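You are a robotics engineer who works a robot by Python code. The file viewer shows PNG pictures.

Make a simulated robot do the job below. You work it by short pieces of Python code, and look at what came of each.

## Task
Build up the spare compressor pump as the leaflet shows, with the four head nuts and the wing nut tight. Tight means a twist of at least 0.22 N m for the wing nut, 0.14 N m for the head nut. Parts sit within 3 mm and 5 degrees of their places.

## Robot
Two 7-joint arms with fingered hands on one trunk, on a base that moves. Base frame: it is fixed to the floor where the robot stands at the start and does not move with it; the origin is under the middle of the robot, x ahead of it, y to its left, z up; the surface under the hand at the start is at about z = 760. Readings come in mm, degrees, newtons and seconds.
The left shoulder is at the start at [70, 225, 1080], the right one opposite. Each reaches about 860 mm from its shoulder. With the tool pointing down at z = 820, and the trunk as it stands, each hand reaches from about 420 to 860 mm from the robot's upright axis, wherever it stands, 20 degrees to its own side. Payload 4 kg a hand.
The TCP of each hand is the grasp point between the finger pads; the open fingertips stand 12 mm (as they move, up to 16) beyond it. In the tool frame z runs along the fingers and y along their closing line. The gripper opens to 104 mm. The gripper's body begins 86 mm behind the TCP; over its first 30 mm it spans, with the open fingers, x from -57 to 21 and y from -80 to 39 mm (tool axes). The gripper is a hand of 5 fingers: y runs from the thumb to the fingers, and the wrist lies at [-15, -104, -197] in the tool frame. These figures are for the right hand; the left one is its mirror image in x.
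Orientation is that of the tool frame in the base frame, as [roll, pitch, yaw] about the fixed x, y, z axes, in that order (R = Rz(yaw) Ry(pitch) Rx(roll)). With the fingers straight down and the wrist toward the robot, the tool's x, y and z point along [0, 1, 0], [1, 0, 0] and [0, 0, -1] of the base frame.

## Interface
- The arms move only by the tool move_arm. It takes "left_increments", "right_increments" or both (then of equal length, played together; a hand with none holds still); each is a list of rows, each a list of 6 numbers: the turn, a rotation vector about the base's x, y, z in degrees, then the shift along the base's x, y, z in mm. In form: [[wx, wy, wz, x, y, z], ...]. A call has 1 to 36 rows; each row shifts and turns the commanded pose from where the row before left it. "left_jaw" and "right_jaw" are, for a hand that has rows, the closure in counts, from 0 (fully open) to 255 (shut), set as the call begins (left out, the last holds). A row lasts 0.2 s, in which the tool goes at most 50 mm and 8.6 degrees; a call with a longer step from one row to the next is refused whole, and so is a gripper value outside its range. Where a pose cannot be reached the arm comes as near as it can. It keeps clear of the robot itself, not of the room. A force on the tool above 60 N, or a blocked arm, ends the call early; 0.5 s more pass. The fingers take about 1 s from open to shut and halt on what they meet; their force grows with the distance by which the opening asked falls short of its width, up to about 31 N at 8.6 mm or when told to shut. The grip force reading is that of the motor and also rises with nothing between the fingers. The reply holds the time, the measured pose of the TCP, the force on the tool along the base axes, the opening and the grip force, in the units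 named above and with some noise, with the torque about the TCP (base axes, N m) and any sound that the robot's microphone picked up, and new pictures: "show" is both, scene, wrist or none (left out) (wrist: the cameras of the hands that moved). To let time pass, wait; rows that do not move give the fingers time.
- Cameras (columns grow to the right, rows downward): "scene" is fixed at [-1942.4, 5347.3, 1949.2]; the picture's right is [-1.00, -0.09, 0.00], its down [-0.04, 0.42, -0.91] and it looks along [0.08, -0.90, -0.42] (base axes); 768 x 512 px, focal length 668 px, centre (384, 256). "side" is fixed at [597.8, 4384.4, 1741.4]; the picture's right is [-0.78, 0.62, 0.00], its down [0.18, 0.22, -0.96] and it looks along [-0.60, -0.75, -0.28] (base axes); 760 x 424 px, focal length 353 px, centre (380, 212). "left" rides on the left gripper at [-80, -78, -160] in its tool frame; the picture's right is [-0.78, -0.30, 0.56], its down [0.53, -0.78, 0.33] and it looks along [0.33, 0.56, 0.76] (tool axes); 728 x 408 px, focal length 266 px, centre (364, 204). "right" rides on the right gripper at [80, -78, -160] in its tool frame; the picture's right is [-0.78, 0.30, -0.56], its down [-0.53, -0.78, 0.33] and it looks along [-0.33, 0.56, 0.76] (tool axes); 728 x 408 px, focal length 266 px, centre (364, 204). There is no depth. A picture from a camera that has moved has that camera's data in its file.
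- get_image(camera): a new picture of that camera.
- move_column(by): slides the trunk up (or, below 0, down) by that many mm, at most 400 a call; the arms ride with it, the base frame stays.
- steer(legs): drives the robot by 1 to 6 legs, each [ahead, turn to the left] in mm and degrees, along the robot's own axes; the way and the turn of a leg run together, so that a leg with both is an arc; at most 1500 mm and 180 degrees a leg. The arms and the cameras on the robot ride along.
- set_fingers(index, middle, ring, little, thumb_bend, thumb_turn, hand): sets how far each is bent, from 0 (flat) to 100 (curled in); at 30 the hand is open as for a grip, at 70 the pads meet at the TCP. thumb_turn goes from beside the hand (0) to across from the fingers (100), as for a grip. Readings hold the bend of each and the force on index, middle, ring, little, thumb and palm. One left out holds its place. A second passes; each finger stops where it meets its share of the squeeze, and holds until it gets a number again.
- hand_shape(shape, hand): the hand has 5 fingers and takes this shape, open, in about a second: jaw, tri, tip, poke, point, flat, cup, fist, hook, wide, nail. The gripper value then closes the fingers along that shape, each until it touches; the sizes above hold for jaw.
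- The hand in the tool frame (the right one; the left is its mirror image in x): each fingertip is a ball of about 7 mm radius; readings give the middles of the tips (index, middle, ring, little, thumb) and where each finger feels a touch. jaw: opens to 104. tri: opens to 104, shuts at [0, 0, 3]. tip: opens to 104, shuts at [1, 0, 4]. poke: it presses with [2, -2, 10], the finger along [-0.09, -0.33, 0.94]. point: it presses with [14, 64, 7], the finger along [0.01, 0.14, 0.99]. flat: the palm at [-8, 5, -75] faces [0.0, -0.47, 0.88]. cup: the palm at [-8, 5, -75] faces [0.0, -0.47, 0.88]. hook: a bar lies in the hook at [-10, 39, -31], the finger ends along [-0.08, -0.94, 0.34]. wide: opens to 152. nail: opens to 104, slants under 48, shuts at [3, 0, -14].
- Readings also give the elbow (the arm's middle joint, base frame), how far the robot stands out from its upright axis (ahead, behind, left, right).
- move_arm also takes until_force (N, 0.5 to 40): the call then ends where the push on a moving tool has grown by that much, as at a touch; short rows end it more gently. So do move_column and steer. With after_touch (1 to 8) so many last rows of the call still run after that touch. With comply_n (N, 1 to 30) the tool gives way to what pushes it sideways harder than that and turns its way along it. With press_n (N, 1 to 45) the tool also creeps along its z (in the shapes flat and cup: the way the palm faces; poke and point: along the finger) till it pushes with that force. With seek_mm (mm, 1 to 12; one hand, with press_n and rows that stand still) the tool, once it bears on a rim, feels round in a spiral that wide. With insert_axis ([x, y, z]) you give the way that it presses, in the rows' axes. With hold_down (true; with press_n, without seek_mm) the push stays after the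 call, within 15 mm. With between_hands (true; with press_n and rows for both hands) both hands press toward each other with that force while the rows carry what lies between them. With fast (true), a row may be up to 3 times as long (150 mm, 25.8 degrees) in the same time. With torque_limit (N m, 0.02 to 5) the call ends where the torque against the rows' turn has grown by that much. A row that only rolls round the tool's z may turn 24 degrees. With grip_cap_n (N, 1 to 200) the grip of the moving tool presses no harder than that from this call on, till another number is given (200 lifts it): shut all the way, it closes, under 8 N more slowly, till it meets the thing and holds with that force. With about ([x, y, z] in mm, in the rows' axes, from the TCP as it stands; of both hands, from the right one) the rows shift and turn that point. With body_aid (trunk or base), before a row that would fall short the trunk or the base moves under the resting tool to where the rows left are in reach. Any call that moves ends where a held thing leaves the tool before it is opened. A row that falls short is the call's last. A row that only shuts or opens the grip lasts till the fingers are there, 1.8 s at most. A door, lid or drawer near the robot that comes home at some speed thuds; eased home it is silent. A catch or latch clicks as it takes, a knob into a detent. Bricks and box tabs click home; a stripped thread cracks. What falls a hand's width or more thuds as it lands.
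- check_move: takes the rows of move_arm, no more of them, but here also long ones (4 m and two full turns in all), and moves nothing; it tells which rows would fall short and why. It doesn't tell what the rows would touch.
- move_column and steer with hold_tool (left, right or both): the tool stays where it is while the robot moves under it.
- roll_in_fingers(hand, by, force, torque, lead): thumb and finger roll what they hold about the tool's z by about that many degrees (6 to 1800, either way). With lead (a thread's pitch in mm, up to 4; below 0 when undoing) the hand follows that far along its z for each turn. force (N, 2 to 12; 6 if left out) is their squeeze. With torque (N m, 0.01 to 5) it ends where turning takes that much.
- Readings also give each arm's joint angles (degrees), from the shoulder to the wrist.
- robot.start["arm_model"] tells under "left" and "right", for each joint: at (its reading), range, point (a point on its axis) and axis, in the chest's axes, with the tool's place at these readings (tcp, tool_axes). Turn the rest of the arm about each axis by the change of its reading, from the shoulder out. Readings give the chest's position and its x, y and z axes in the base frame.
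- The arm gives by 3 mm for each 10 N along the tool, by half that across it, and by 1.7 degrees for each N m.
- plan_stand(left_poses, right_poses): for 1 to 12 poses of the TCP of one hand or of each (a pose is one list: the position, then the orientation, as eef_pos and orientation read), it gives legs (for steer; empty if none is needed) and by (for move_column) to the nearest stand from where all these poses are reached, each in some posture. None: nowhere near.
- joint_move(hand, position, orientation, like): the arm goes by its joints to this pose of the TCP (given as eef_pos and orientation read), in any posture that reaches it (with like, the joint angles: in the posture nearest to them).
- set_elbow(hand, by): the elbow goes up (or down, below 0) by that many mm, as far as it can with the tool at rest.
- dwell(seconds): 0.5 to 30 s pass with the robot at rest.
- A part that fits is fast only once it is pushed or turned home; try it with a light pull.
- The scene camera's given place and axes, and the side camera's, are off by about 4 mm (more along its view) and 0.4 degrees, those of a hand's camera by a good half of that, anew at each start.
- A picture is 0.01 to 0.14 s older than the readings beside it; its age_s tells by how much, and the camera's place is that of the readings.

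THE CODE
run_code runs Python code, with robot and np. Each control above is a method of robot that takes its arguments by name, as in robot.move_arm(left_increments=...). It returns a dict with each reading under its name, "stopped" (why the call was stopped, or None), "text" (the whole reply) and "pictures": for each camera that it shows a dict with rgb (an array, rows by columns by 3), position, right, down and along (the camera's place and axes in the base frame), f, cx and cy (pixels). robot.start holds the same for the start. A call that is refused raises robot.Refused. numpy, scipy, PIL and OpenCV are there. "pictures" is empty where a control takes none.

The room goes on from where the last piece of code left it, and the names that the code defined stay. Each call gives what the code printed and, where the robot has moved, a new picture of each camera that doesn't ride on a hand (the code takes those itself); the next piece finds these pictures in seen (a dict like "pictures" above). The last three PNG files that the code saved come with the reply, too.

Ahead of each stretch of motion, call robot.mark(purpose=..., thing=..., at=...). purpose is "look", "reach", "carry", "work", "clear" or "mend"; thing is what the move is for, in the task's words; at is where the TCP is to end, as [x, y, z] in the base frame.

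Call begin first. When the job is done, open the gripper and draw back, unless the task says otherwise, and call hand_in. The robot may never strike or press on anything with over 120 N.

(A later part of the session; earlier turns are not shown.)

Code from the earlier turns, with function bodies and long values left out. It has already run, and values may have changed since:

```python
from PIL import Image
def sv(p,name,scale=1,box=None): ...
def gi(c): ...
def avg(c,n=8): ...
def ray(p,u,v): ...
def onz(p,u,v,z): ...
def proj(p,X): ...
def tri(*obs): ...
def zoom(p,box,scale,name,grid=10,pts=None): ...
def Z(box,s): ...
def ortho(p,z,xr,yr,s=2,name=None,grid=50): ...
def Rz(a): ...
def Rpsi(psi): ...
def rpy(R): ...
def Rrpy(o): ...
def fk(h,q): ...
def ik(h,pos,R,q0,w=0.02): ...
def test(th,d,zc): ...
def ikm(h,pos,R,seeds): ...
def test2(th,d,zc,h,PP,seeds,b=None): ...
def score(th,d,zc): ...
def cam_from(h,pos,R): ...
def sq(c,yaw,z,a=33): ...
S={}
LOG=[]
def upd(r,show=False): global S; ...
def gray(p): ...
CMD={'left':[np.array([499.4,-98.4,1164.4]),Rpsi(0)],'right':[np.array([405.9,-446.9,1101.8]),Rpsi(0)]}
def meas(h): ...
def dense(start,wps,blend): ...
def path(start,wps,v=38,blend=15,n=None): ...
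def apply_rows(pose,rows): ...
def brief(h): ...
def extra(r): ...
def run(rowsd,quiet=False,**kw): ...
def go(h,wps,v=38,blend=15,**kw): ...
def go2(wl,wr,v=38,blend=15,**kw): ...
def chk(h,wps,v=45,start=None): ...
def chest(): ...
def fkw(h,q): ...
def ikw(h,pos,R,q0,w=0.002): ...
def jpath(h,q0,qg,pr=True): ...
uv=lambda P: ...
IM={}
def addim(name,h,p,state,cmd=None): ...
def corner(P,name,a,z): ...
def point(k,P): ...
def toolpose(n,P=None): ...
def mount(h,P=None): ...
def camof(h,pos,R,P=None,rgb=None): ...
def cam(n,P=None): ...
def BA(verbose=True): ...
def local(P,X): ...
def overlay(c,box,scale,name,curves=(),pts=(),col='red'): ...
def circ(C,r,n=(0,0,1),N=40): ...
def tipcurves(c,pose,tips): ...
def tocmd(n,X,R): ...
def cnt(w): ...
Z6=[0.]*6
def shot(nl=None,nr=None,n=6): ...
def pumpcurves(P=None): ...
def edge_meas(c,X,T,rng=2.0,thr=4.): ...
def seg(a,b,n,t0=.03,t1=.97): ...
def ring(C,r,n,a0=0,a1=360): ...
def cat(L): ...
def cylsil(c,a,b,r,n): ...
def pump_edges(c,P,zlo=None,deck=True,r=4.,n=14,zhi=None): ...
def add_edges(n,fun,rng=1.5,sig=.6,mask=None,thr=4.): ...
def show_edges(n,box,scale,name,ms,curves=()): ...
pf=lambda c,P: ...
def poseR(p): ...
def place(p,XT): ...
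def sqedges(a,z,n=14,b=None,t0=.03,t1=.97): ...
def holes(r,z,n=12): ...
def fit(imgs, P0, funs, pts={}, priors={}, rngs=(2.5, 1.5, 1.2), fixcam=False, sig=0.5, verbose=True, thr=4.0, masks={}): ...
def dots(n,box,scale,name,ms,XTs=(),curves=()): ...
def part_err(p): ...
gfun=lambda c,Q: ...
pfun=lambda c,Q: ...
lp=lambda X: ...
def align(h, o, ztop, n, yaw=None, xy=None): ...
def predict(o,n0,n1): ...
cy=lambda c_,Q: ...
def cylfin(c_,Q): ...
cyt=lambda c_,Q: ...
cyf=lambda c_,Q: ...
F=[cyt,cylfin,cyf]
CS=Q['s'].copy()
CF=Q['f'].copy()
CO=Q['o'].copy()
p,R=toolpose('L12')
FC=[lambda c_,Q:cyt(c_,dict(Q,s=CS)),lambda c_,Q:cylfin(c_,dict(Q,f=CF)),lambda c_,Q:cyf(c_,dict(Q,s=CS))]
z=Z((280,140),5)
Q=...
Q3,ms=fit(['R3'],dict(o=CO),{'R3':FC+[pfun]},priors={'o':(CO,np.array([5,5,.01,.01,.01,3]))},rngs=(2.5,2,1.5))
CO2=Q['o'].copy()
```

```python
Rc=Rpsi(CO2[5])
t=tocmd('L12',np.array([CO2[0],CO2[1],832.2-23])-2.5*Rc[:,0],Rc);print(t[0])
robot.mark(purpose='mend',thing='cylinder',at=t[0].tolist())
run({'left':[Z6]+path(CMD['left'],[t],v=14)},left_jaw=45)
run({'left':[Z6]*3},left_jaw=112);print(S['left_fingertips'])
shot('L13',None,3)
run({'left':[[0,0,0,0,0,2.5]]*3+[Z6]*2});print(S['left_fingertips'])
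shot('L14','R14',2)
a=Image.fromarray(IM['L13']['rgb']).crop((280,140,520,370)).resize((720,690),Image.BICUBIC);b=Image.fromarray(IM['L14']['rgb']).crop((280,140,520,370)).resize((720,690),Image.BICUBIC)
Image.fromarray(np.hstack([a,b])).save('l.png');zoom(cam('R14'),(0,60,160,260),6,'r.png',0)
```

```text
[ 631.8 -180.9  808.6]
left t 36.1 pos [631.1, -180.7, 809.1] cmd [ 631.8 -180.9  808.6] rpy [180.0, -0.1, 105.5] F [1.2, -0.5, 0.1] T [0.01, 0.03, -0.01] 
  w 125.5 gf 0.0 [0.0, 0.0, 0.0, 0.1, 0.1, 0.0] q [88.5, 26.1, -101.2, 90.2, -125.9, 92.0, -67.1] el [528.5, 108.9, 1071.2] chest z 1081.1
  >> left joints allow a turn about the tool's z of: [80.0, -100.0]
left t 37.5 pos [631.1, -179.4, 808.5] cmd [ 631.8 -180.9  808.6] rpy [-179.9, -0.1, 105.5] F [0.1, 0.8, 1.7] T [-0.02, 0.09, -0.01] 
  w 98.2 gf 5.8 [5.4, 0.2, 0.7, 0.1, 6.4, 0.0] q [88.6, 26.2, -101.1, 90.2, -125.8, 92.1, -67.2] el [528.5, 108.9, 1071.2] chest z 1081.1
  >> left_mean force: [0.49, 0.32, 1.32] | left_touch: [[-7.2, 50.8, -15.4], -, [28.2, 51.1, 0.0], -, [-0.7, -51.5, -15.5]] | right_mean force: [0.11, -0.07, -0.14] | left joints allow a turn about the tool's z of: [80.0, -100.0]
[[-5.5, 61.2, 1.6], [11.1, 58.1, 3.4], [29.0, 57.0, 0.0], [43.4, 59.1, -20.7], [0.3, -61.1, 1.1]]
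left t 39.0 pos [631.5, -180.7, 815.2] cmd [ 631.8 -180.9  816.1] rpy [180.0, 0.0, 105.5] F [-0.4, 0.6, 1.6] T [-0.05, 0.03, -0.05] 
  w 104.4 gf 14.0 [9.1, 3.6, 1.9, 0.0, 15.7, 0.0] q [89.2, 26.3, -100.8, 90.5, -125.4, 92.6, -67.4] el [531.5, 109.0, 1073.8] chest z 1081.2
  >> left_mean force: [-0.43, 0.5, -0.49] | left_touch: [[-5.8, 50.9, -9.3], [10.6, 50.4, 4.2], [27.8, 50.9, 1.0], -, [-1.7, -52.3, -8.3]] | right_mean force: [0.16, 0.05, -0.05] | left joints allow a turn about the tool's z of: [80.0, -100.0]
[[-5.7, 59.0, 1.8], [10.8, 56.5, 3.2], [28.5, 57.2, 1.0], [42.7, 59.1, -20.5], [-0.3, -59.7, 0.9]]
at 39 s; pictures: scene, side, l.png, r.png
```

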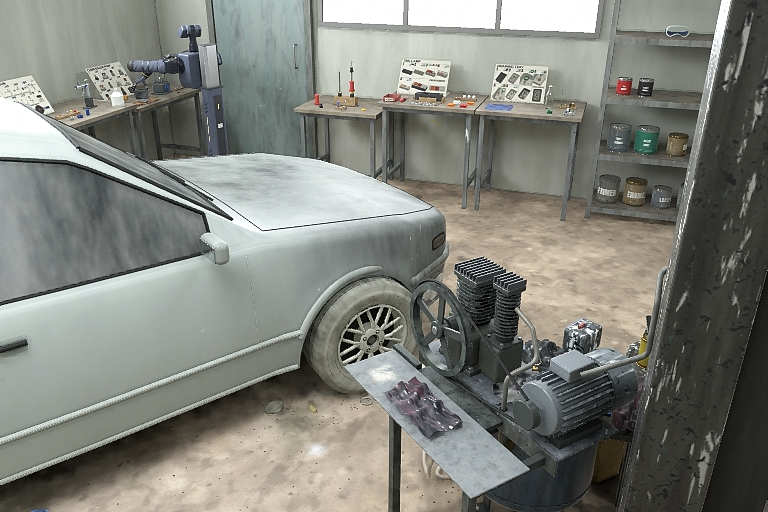

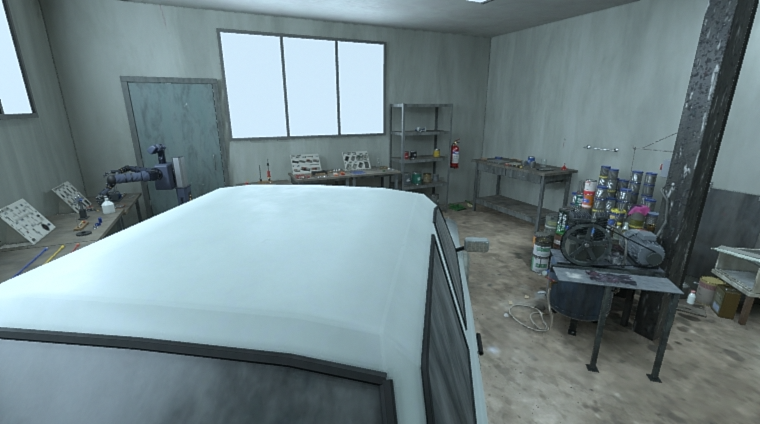

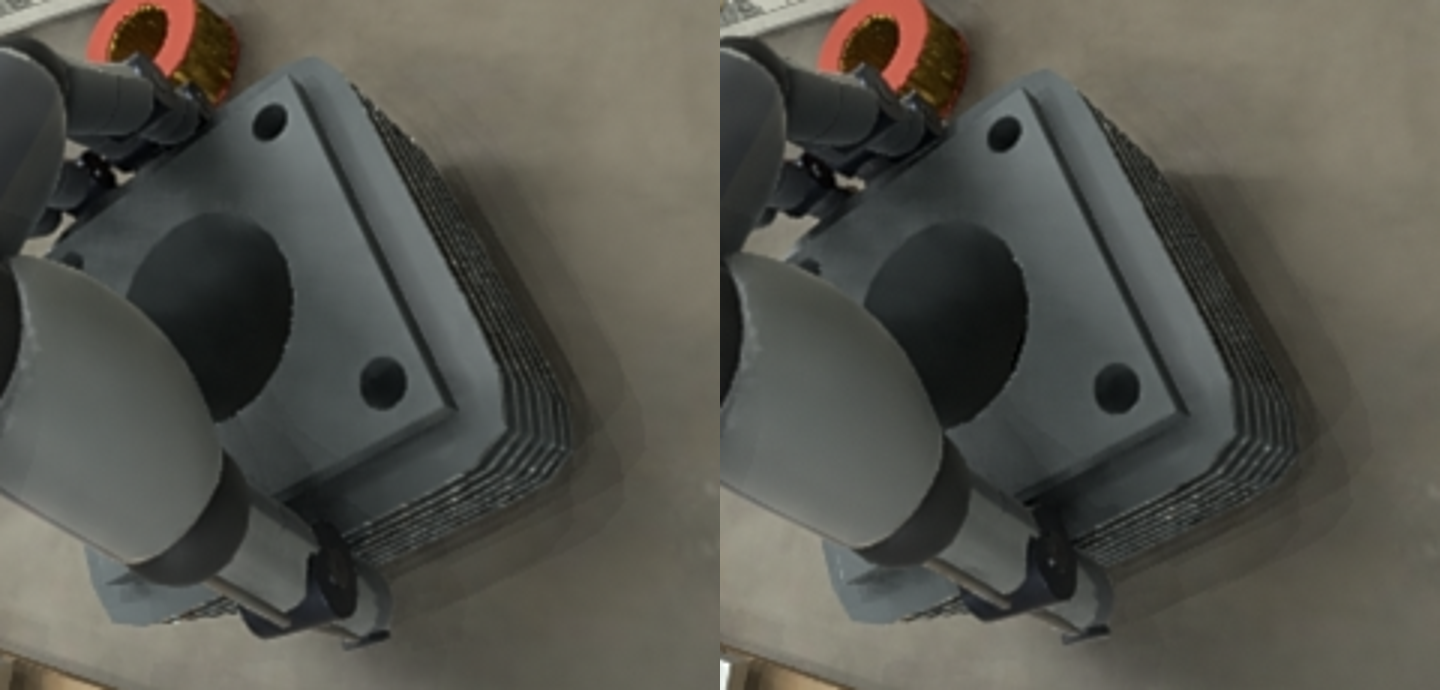

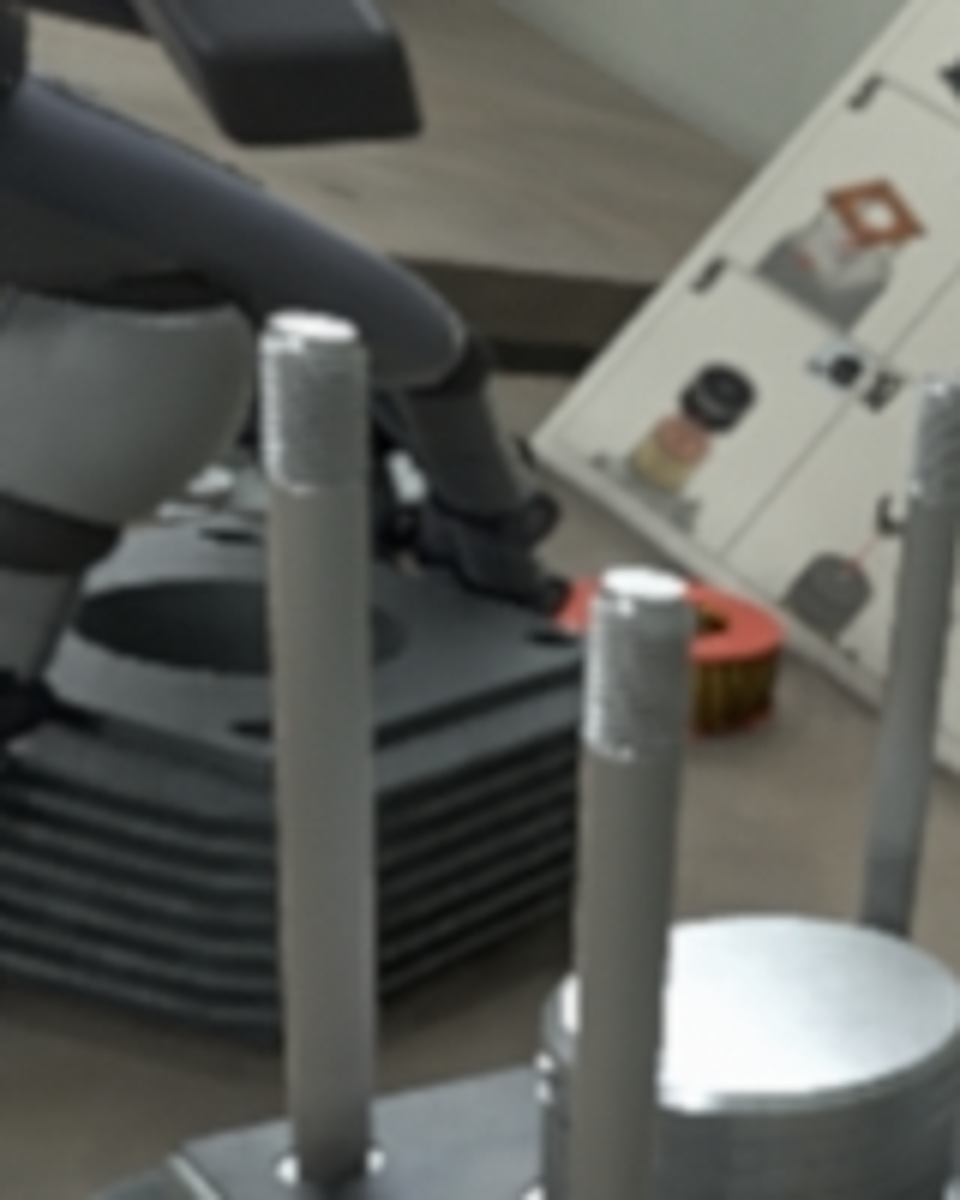

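```python
r=upd(robot.dwell(seconds=1.5));brief('left');extra(r);print(S['left_fingertips'],S['left_bend'])
```

```text
left t 40.5 pos [631.4, -180.7, 815.6] cmd [ 631.8 -180.9  816.1] rpy [180.0, 0.0, 105.5] F [-1.2, -0.3, 1.8] T [-0.05, -0.01, -0.05] 
  w 102.0 gf 16.4 [11.9, 4.9, 2.2, 0.0, 19.1, 0.0] q [89.2, 26.3, -100.8, 90.5, -125.4, 92.6, -67.5] el [531.5, 109.0, 1073.8] chest z 1081.1
  >> left_mean force: [-1.07, 0.04, 1.51] | left_touch: [[-6.3, 52.2, -8.6], [11.3, 51.5, 3.8], [27.7, 52.4, 0.8], -, [-1.2, -51.6, -8.9]] | right_mean force: [0.15, 0.08, -0.15]
[[-5.7, 59.0, 1.8], [10.8, 56.5, 3.2], [28.5, 57.2, 1.0], [42.7, 59.1, -20.5], [-0.3, -59.7, 0.9]] [30.0, 32.0, 32.0, 29.0, 31.0, 97.0]
at 40 s; pictures: scene, side
```

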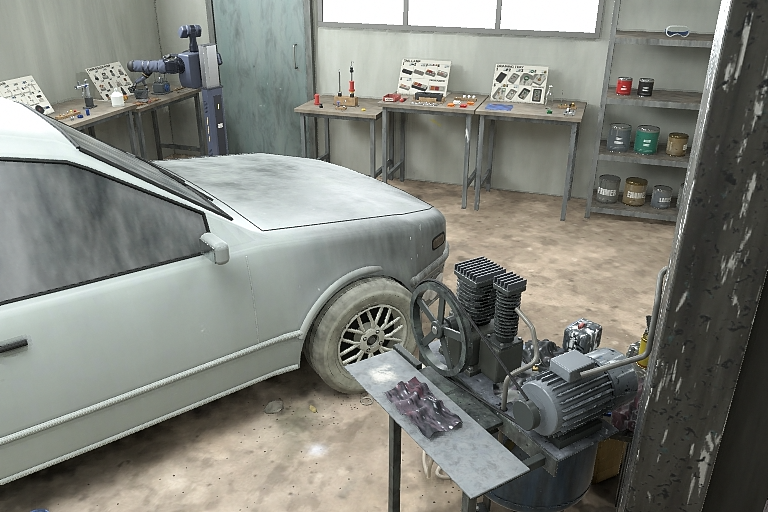

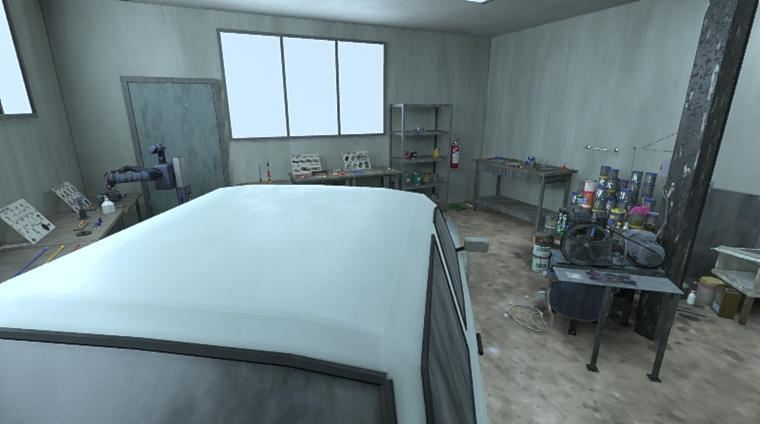

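```python
for i in range(3):
    run({'left':[[0,0,0,0,0,3.]]+[Z6]*3},quiet=True);print(S['left_eef_pos'],S['left_contact_force'],S['left_mean force'],S['left_finger forces'],S['left_fingertips'])
    if S['left_mean force'][2]<-9 or S['stopped']: break
shot('L15','R15',2)
a=Image.fromarray(IM['R14']['rgb']).crop((0,100,130,260)).resize((780,960),Image.BICUBIC);b=Image.fromarray(IM['R15']['rgb']).crop((0,100,130,260)).resize((780,960),Image.BICUBIC)
Image.fromarray(np.hstack([a,b])).save('r.png')
```

```text
>> left_mean force: [-1.03, 0.54, -2.87] | left_touch: [[-5.6, 50.9, -8.2], [10.6, 50.7, 5.1], [27.9, 50.4, 0.8], -, [-1.3, -51.0, -7.5]] | right_mean force: [0.07, 0.24, 0.01] | left joints allow a turn about the tool's z of: [80.0, -100.0]
[631.7, -180.9, 816.7] [-0.1, 1.1, -2.8] [-1.03, 0.54, -2.87] [16.1, 6.7, 2.6, 0.0, 24.2, 0.1] [[-5.8, 60.4, 1.1], [10.6, 56.2, 4.2], [28.3, 56.2, 1.9], [42.7, 59.1, -20.5], [-0.3, -59.7, 0.9]]
  >> left_mean force: [-1.87, 0.37, -8.2] | left_touch: [[-5.4, 50.9, -6.9], [11.1, 50.7, 4.9], [28.7, 51.1, 0.8], -, [-1.0, -52.7, -6.5]] | right_mean force: [-0.32, 0.39, 0.01] | left joints allow a turn about the tool's z of: [80.0, -100.0]
[632.1, -180.2, 817.5] [-2.3, 1.1, -8.1] [-1.87, 0.37, -8.2] [18.3, 8.8, 4.6, 0.0, 31.8, 0.0] [[-5.7, 58.3, 2.4], [11.3, 55.7, 5.1], [28.3, 56.2, 1.9], [42.8, 57.6, -19.7], [-0.2, -58.8, 2.5]]
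  >> left_mean force: [-2.46, 0.95, -11.51] | left_touch: [[-6.2, 51.9, -6.3], [11.1, 51.6, 5.0], [27.9, 52.6, 1.1], -, [0.0, -51.1, -4.4]] | right_mean force: [-0.14, -0.06, -0.2] | left joints allow a turn about the tool's z of: [80.0, -100.0]
[630.7, -180.2, 819.4] [-2.9, 1.1, -10.8] [-2.46, 0.95, -11.51] [16.6, 9.3, 4.9, 0.1, 31.9, 0.0] [[-6.0, 57.9, 1.7], [11.3, 55.7, 5.1], [28.3, 56.2, 1.9], [42.8, 57.6, -19.7], [0.3, -59.1, 2.3]]
at 44 s; pictures: scene, side, r.png
```

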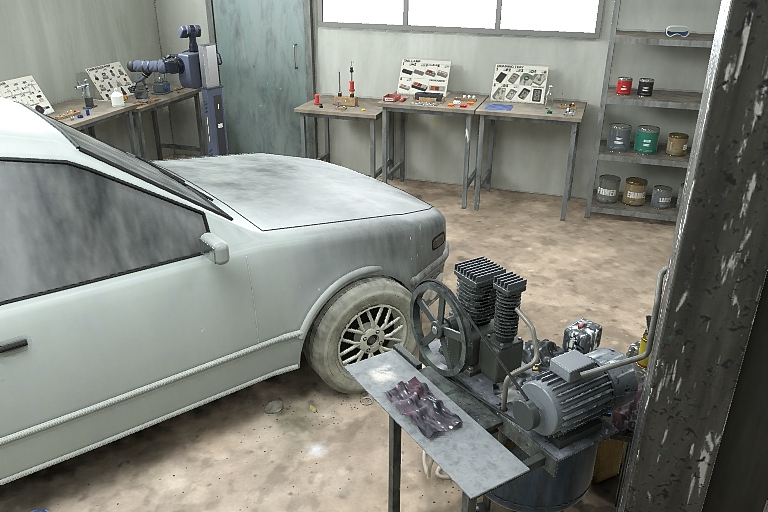

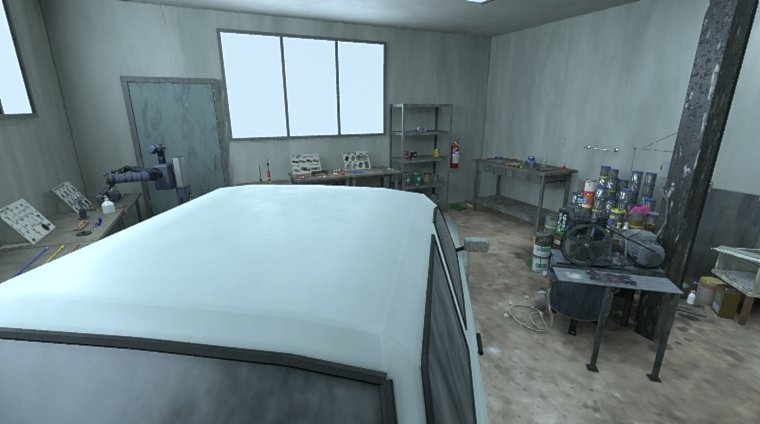

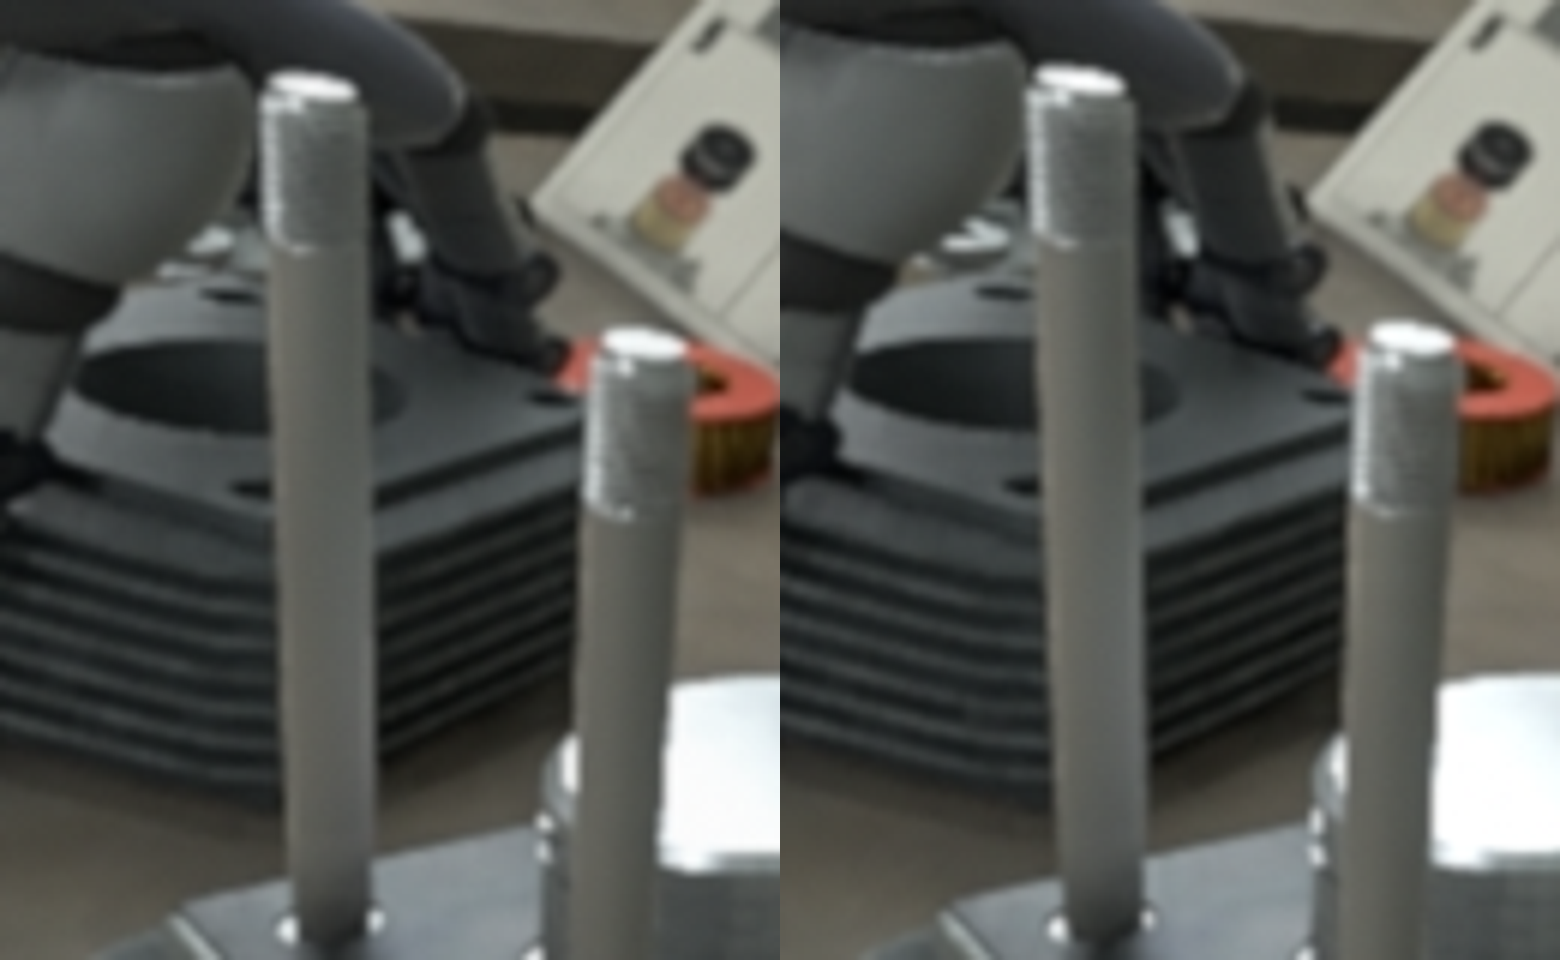

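```python
def cylz(n):
    IM[n]['d']=IM['R12']['d'].copy()
    Q2,ms=fit([n],dict(o=np.r_[629.57,-180.34,832,0,0,15.67]),{n:FC+[pfun]},priors={'o':(np.r_[629.57,-180.34,832,0,0,15.67],np.array([.5,.5,5,2,2,.5]))},rngs=(2.5,2,1.5),verbose=False);return Q2['o']
print(cylz('R14'),cylz('R15'))
last=-11.5
for i in range(3):
    run({'left':[[0,0,0,0,0,2.5]]+[Z6]*3},quiet=True);print(S['left_eef_pos'],S['left_contact_force'],S['left_mean force'],S['left_finger forces'],S['left_fingertips'])
    shot(None,'R16',2);print(cylz('R16'))
    if S['stopped'] or S['left_mean force'][2]>last-.8: break
    last=S['left_mean force'][2]
```

```text
[ 629.5 -180.3  831.8   -0.1   -0.2   15.7] [ 629.5 -180.2  831.5   -0.1   -0.2   15.7]
  >> left_mean force: [-2.02, 0.78, -11.69] | left_touch: [[-6.0, 50.5, -3.5], [11.6, 51.0, 5.6], [27.9, 51.0, 0.2], -, [0.2, -51.9, -3.1]] | right_mean force: [0.23, -0.26, -0.07] | left joints allow a turn about the tool's z of: [80.0, -100.0]
[631.6, -179.9, 822.8] [-3.5, 0.6, -11.1] [-2.02, 0.78, -11.69] [15.2, 8.8, 4.7, 0.0, 29.4, 0.0] [[-5.9, 57.1, 3.6], [11.3, 55.7, 5.1], [28.3, 56.2, 1.9], [42.8, 57.6, -19.7], [0.3, -59.1, 2.3]]
[ 629.4 -180.2  831.6    0.3   -0.1   15.8]
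at 45 s; pictures: scene, side
```

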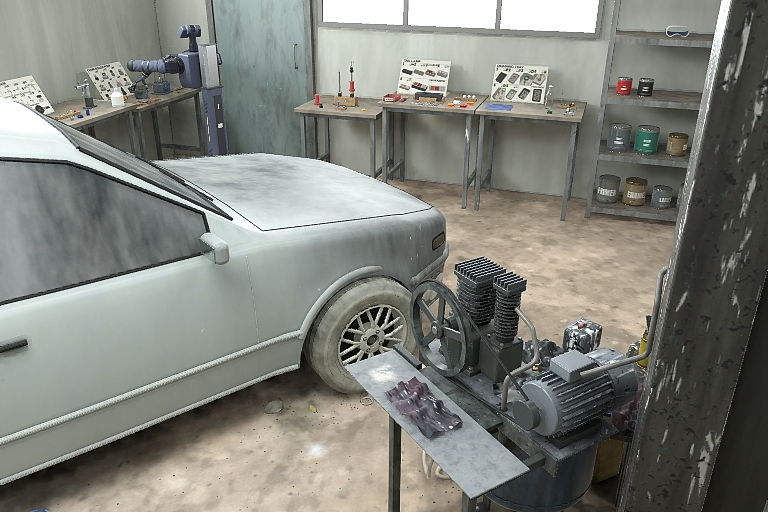

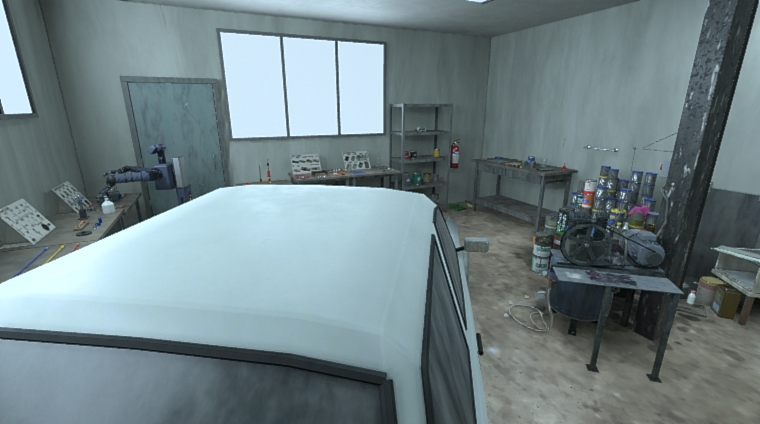

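```python
r=upd(robot.dwell(seconds=1.0));brief('left');extra(r);print(S['left_fingertips'],S['left_bend'])
shot('L16','R16',4);print(cylz('R16'))
zoom(cam('L16'),(280,140,520,370),5,'l.png',0)
```

```text
left t 45.5 pos [631.8, -180.0, 823.2] cmd [ 631.8 -180.9  827.6] rpy [-179.5, 0.1, 105.5] F [-1.5, 0.2, -11.0] T [-0.14, 0.17, -0.05] 
  w 101.0 gf 30.7 [15.7, 9.0, 4.7, 0.0, 29.2, 0.0] q [89.8, 26.5, -100.3, 90.7, -124.5, 93.0, -68.0] el [529.1, 109.2, 1076.6] chest z 1082.5
  >> left_mean force: [-1.88, 0.5, -10.98] | left_touch: [[-5.1, 51.1, -3.4], [10.0, 51.1, 5.2], [27.3, 50.1, 1.7], -, [-0.1, -51.9, -1.4]] | right_mean force: [-0.14, 0.26, 0.04]
[[-5.9, 57.1, 3.6], [11.3, 55.1, 5.4], [28.3, 56.2, 1.9], [42.8, 57.6, -19.7], [0.7, -57.7, 2.1]] [32.0, 33.0, 33.0, 30.0, 30.0, 98.0]
[ 629.3 -180.2  831.6    0.3    0.    15.8]
at 46 s; pictures: scene, side, l.png
```

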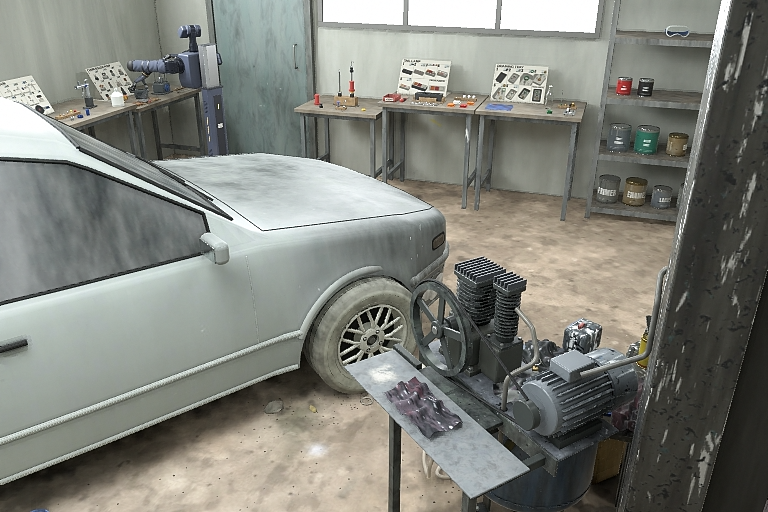

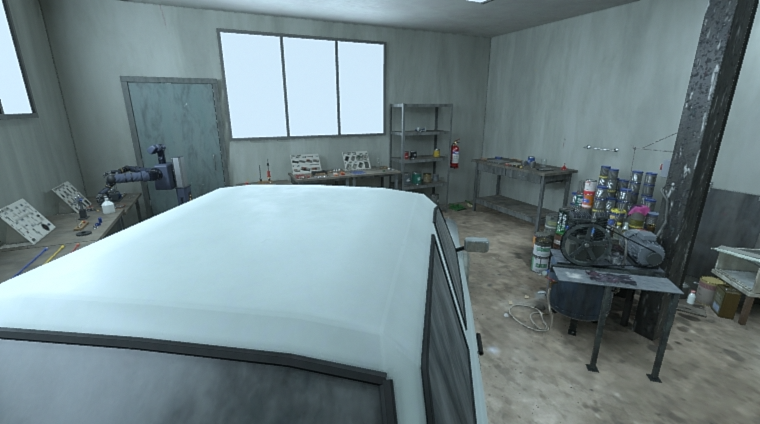

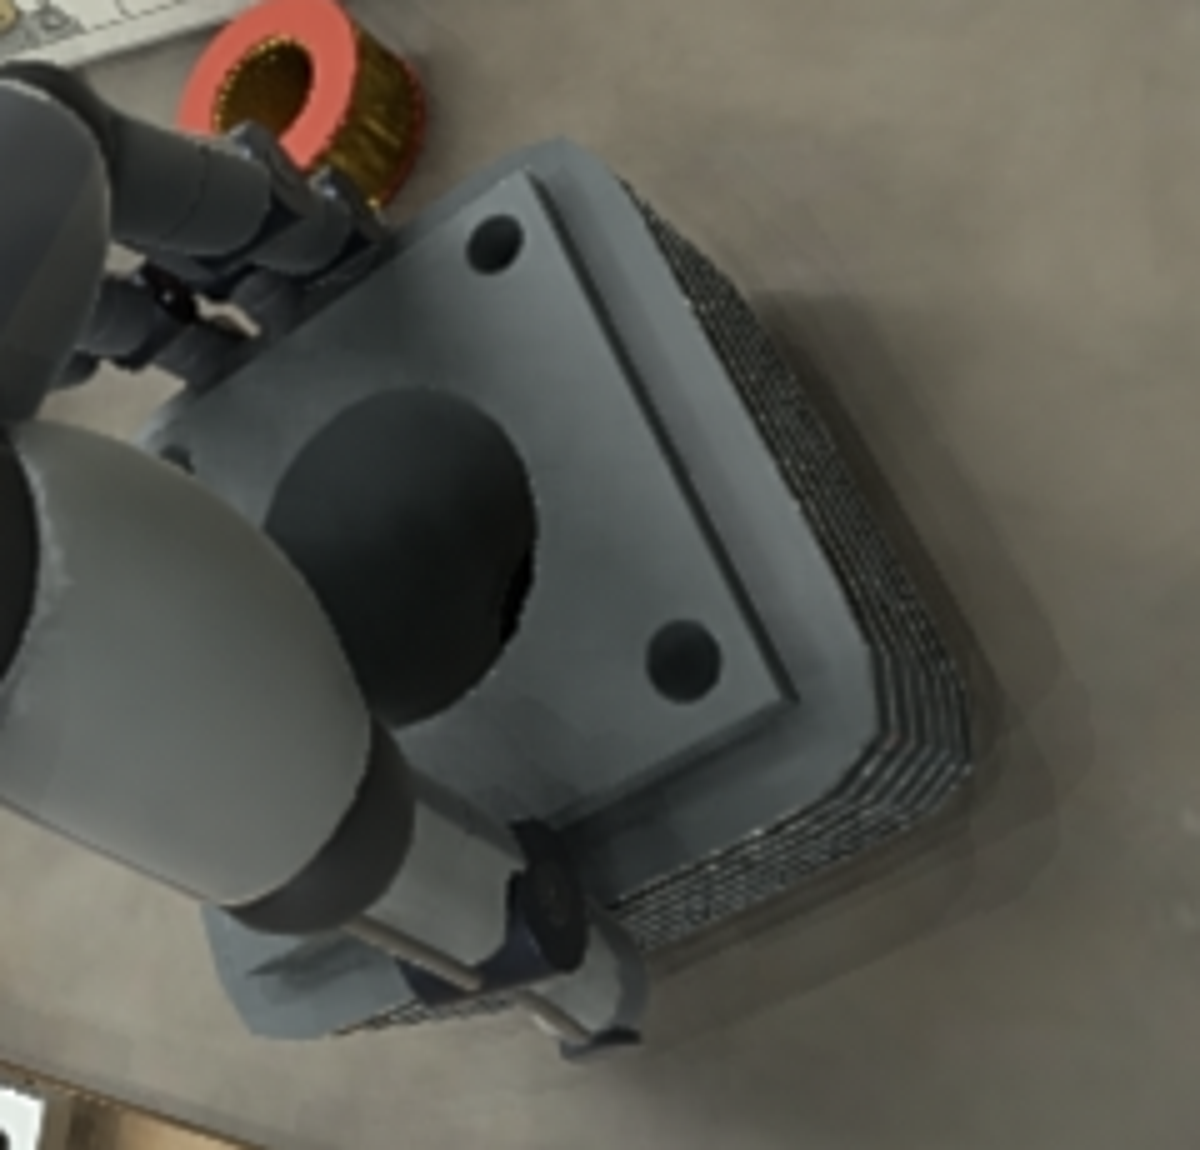

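```python
o=np.r_[629.9,-179.8,832,0,0,15.1]
def rsq(b,z,r=12):
    pts_=[]
    for (sx,sy),a0 in (((1,1),0),((-1,1),90),((-1,-1),180),((1,-1),270)):
        for a in np.radians(np.linspace(a0,a0+90,4)): pts_.append([sx*(b-r)+r*np.cos(a),sy*(b-r)+r*np.sin(a),z])
    return np.array(pts_+pts_[:1])
W=lambda X,o=o:X@poseR(o).T+o[:3]
def vert(x,y,z0,z1): return np.array([[x,y,z0],[x,y,z1]])
ticks=[W(np.array([x,y,z]))for x,y in((-52,-20),(-52,20),(20,-52),(-20,-52)) for z in (-7.5,-20,-30,-40,-50,-60,-70.6)]
def bright(c,g=.55):
    c=dict(c);c['rgb']=(255*(c['rgb']/255.)**g).astype(np.uint8);return c
overlay(bright(cam('R3')),(0,150,110,250),13,'r.png',[(W(rsq(42,-70.6,.1)),'cyan')],ticks)
overlay(bright(cam('L2')),(370,90,470,210),12,'l.png',[(W(rsq(42,-70.6,.1)),'cyan')],ticks[:14])
ticks2=[W(np.array([x,y,z]),np.r_[629.57,-180.34,832,0,0,15.67]) for x,y in((20,-52),(-20,-52)) for z in (-7.5,-20,-30,-40,-50,-60,-70.6)]
overlay(bright(cam('L6')),(260,310,380,400),12,'l2.png',[(W(rsq(42,-70.6,.1)),'cyan')],ticks[14:])
```

```text
at 46 s; pictures: r.png, l.png, l2.png
```

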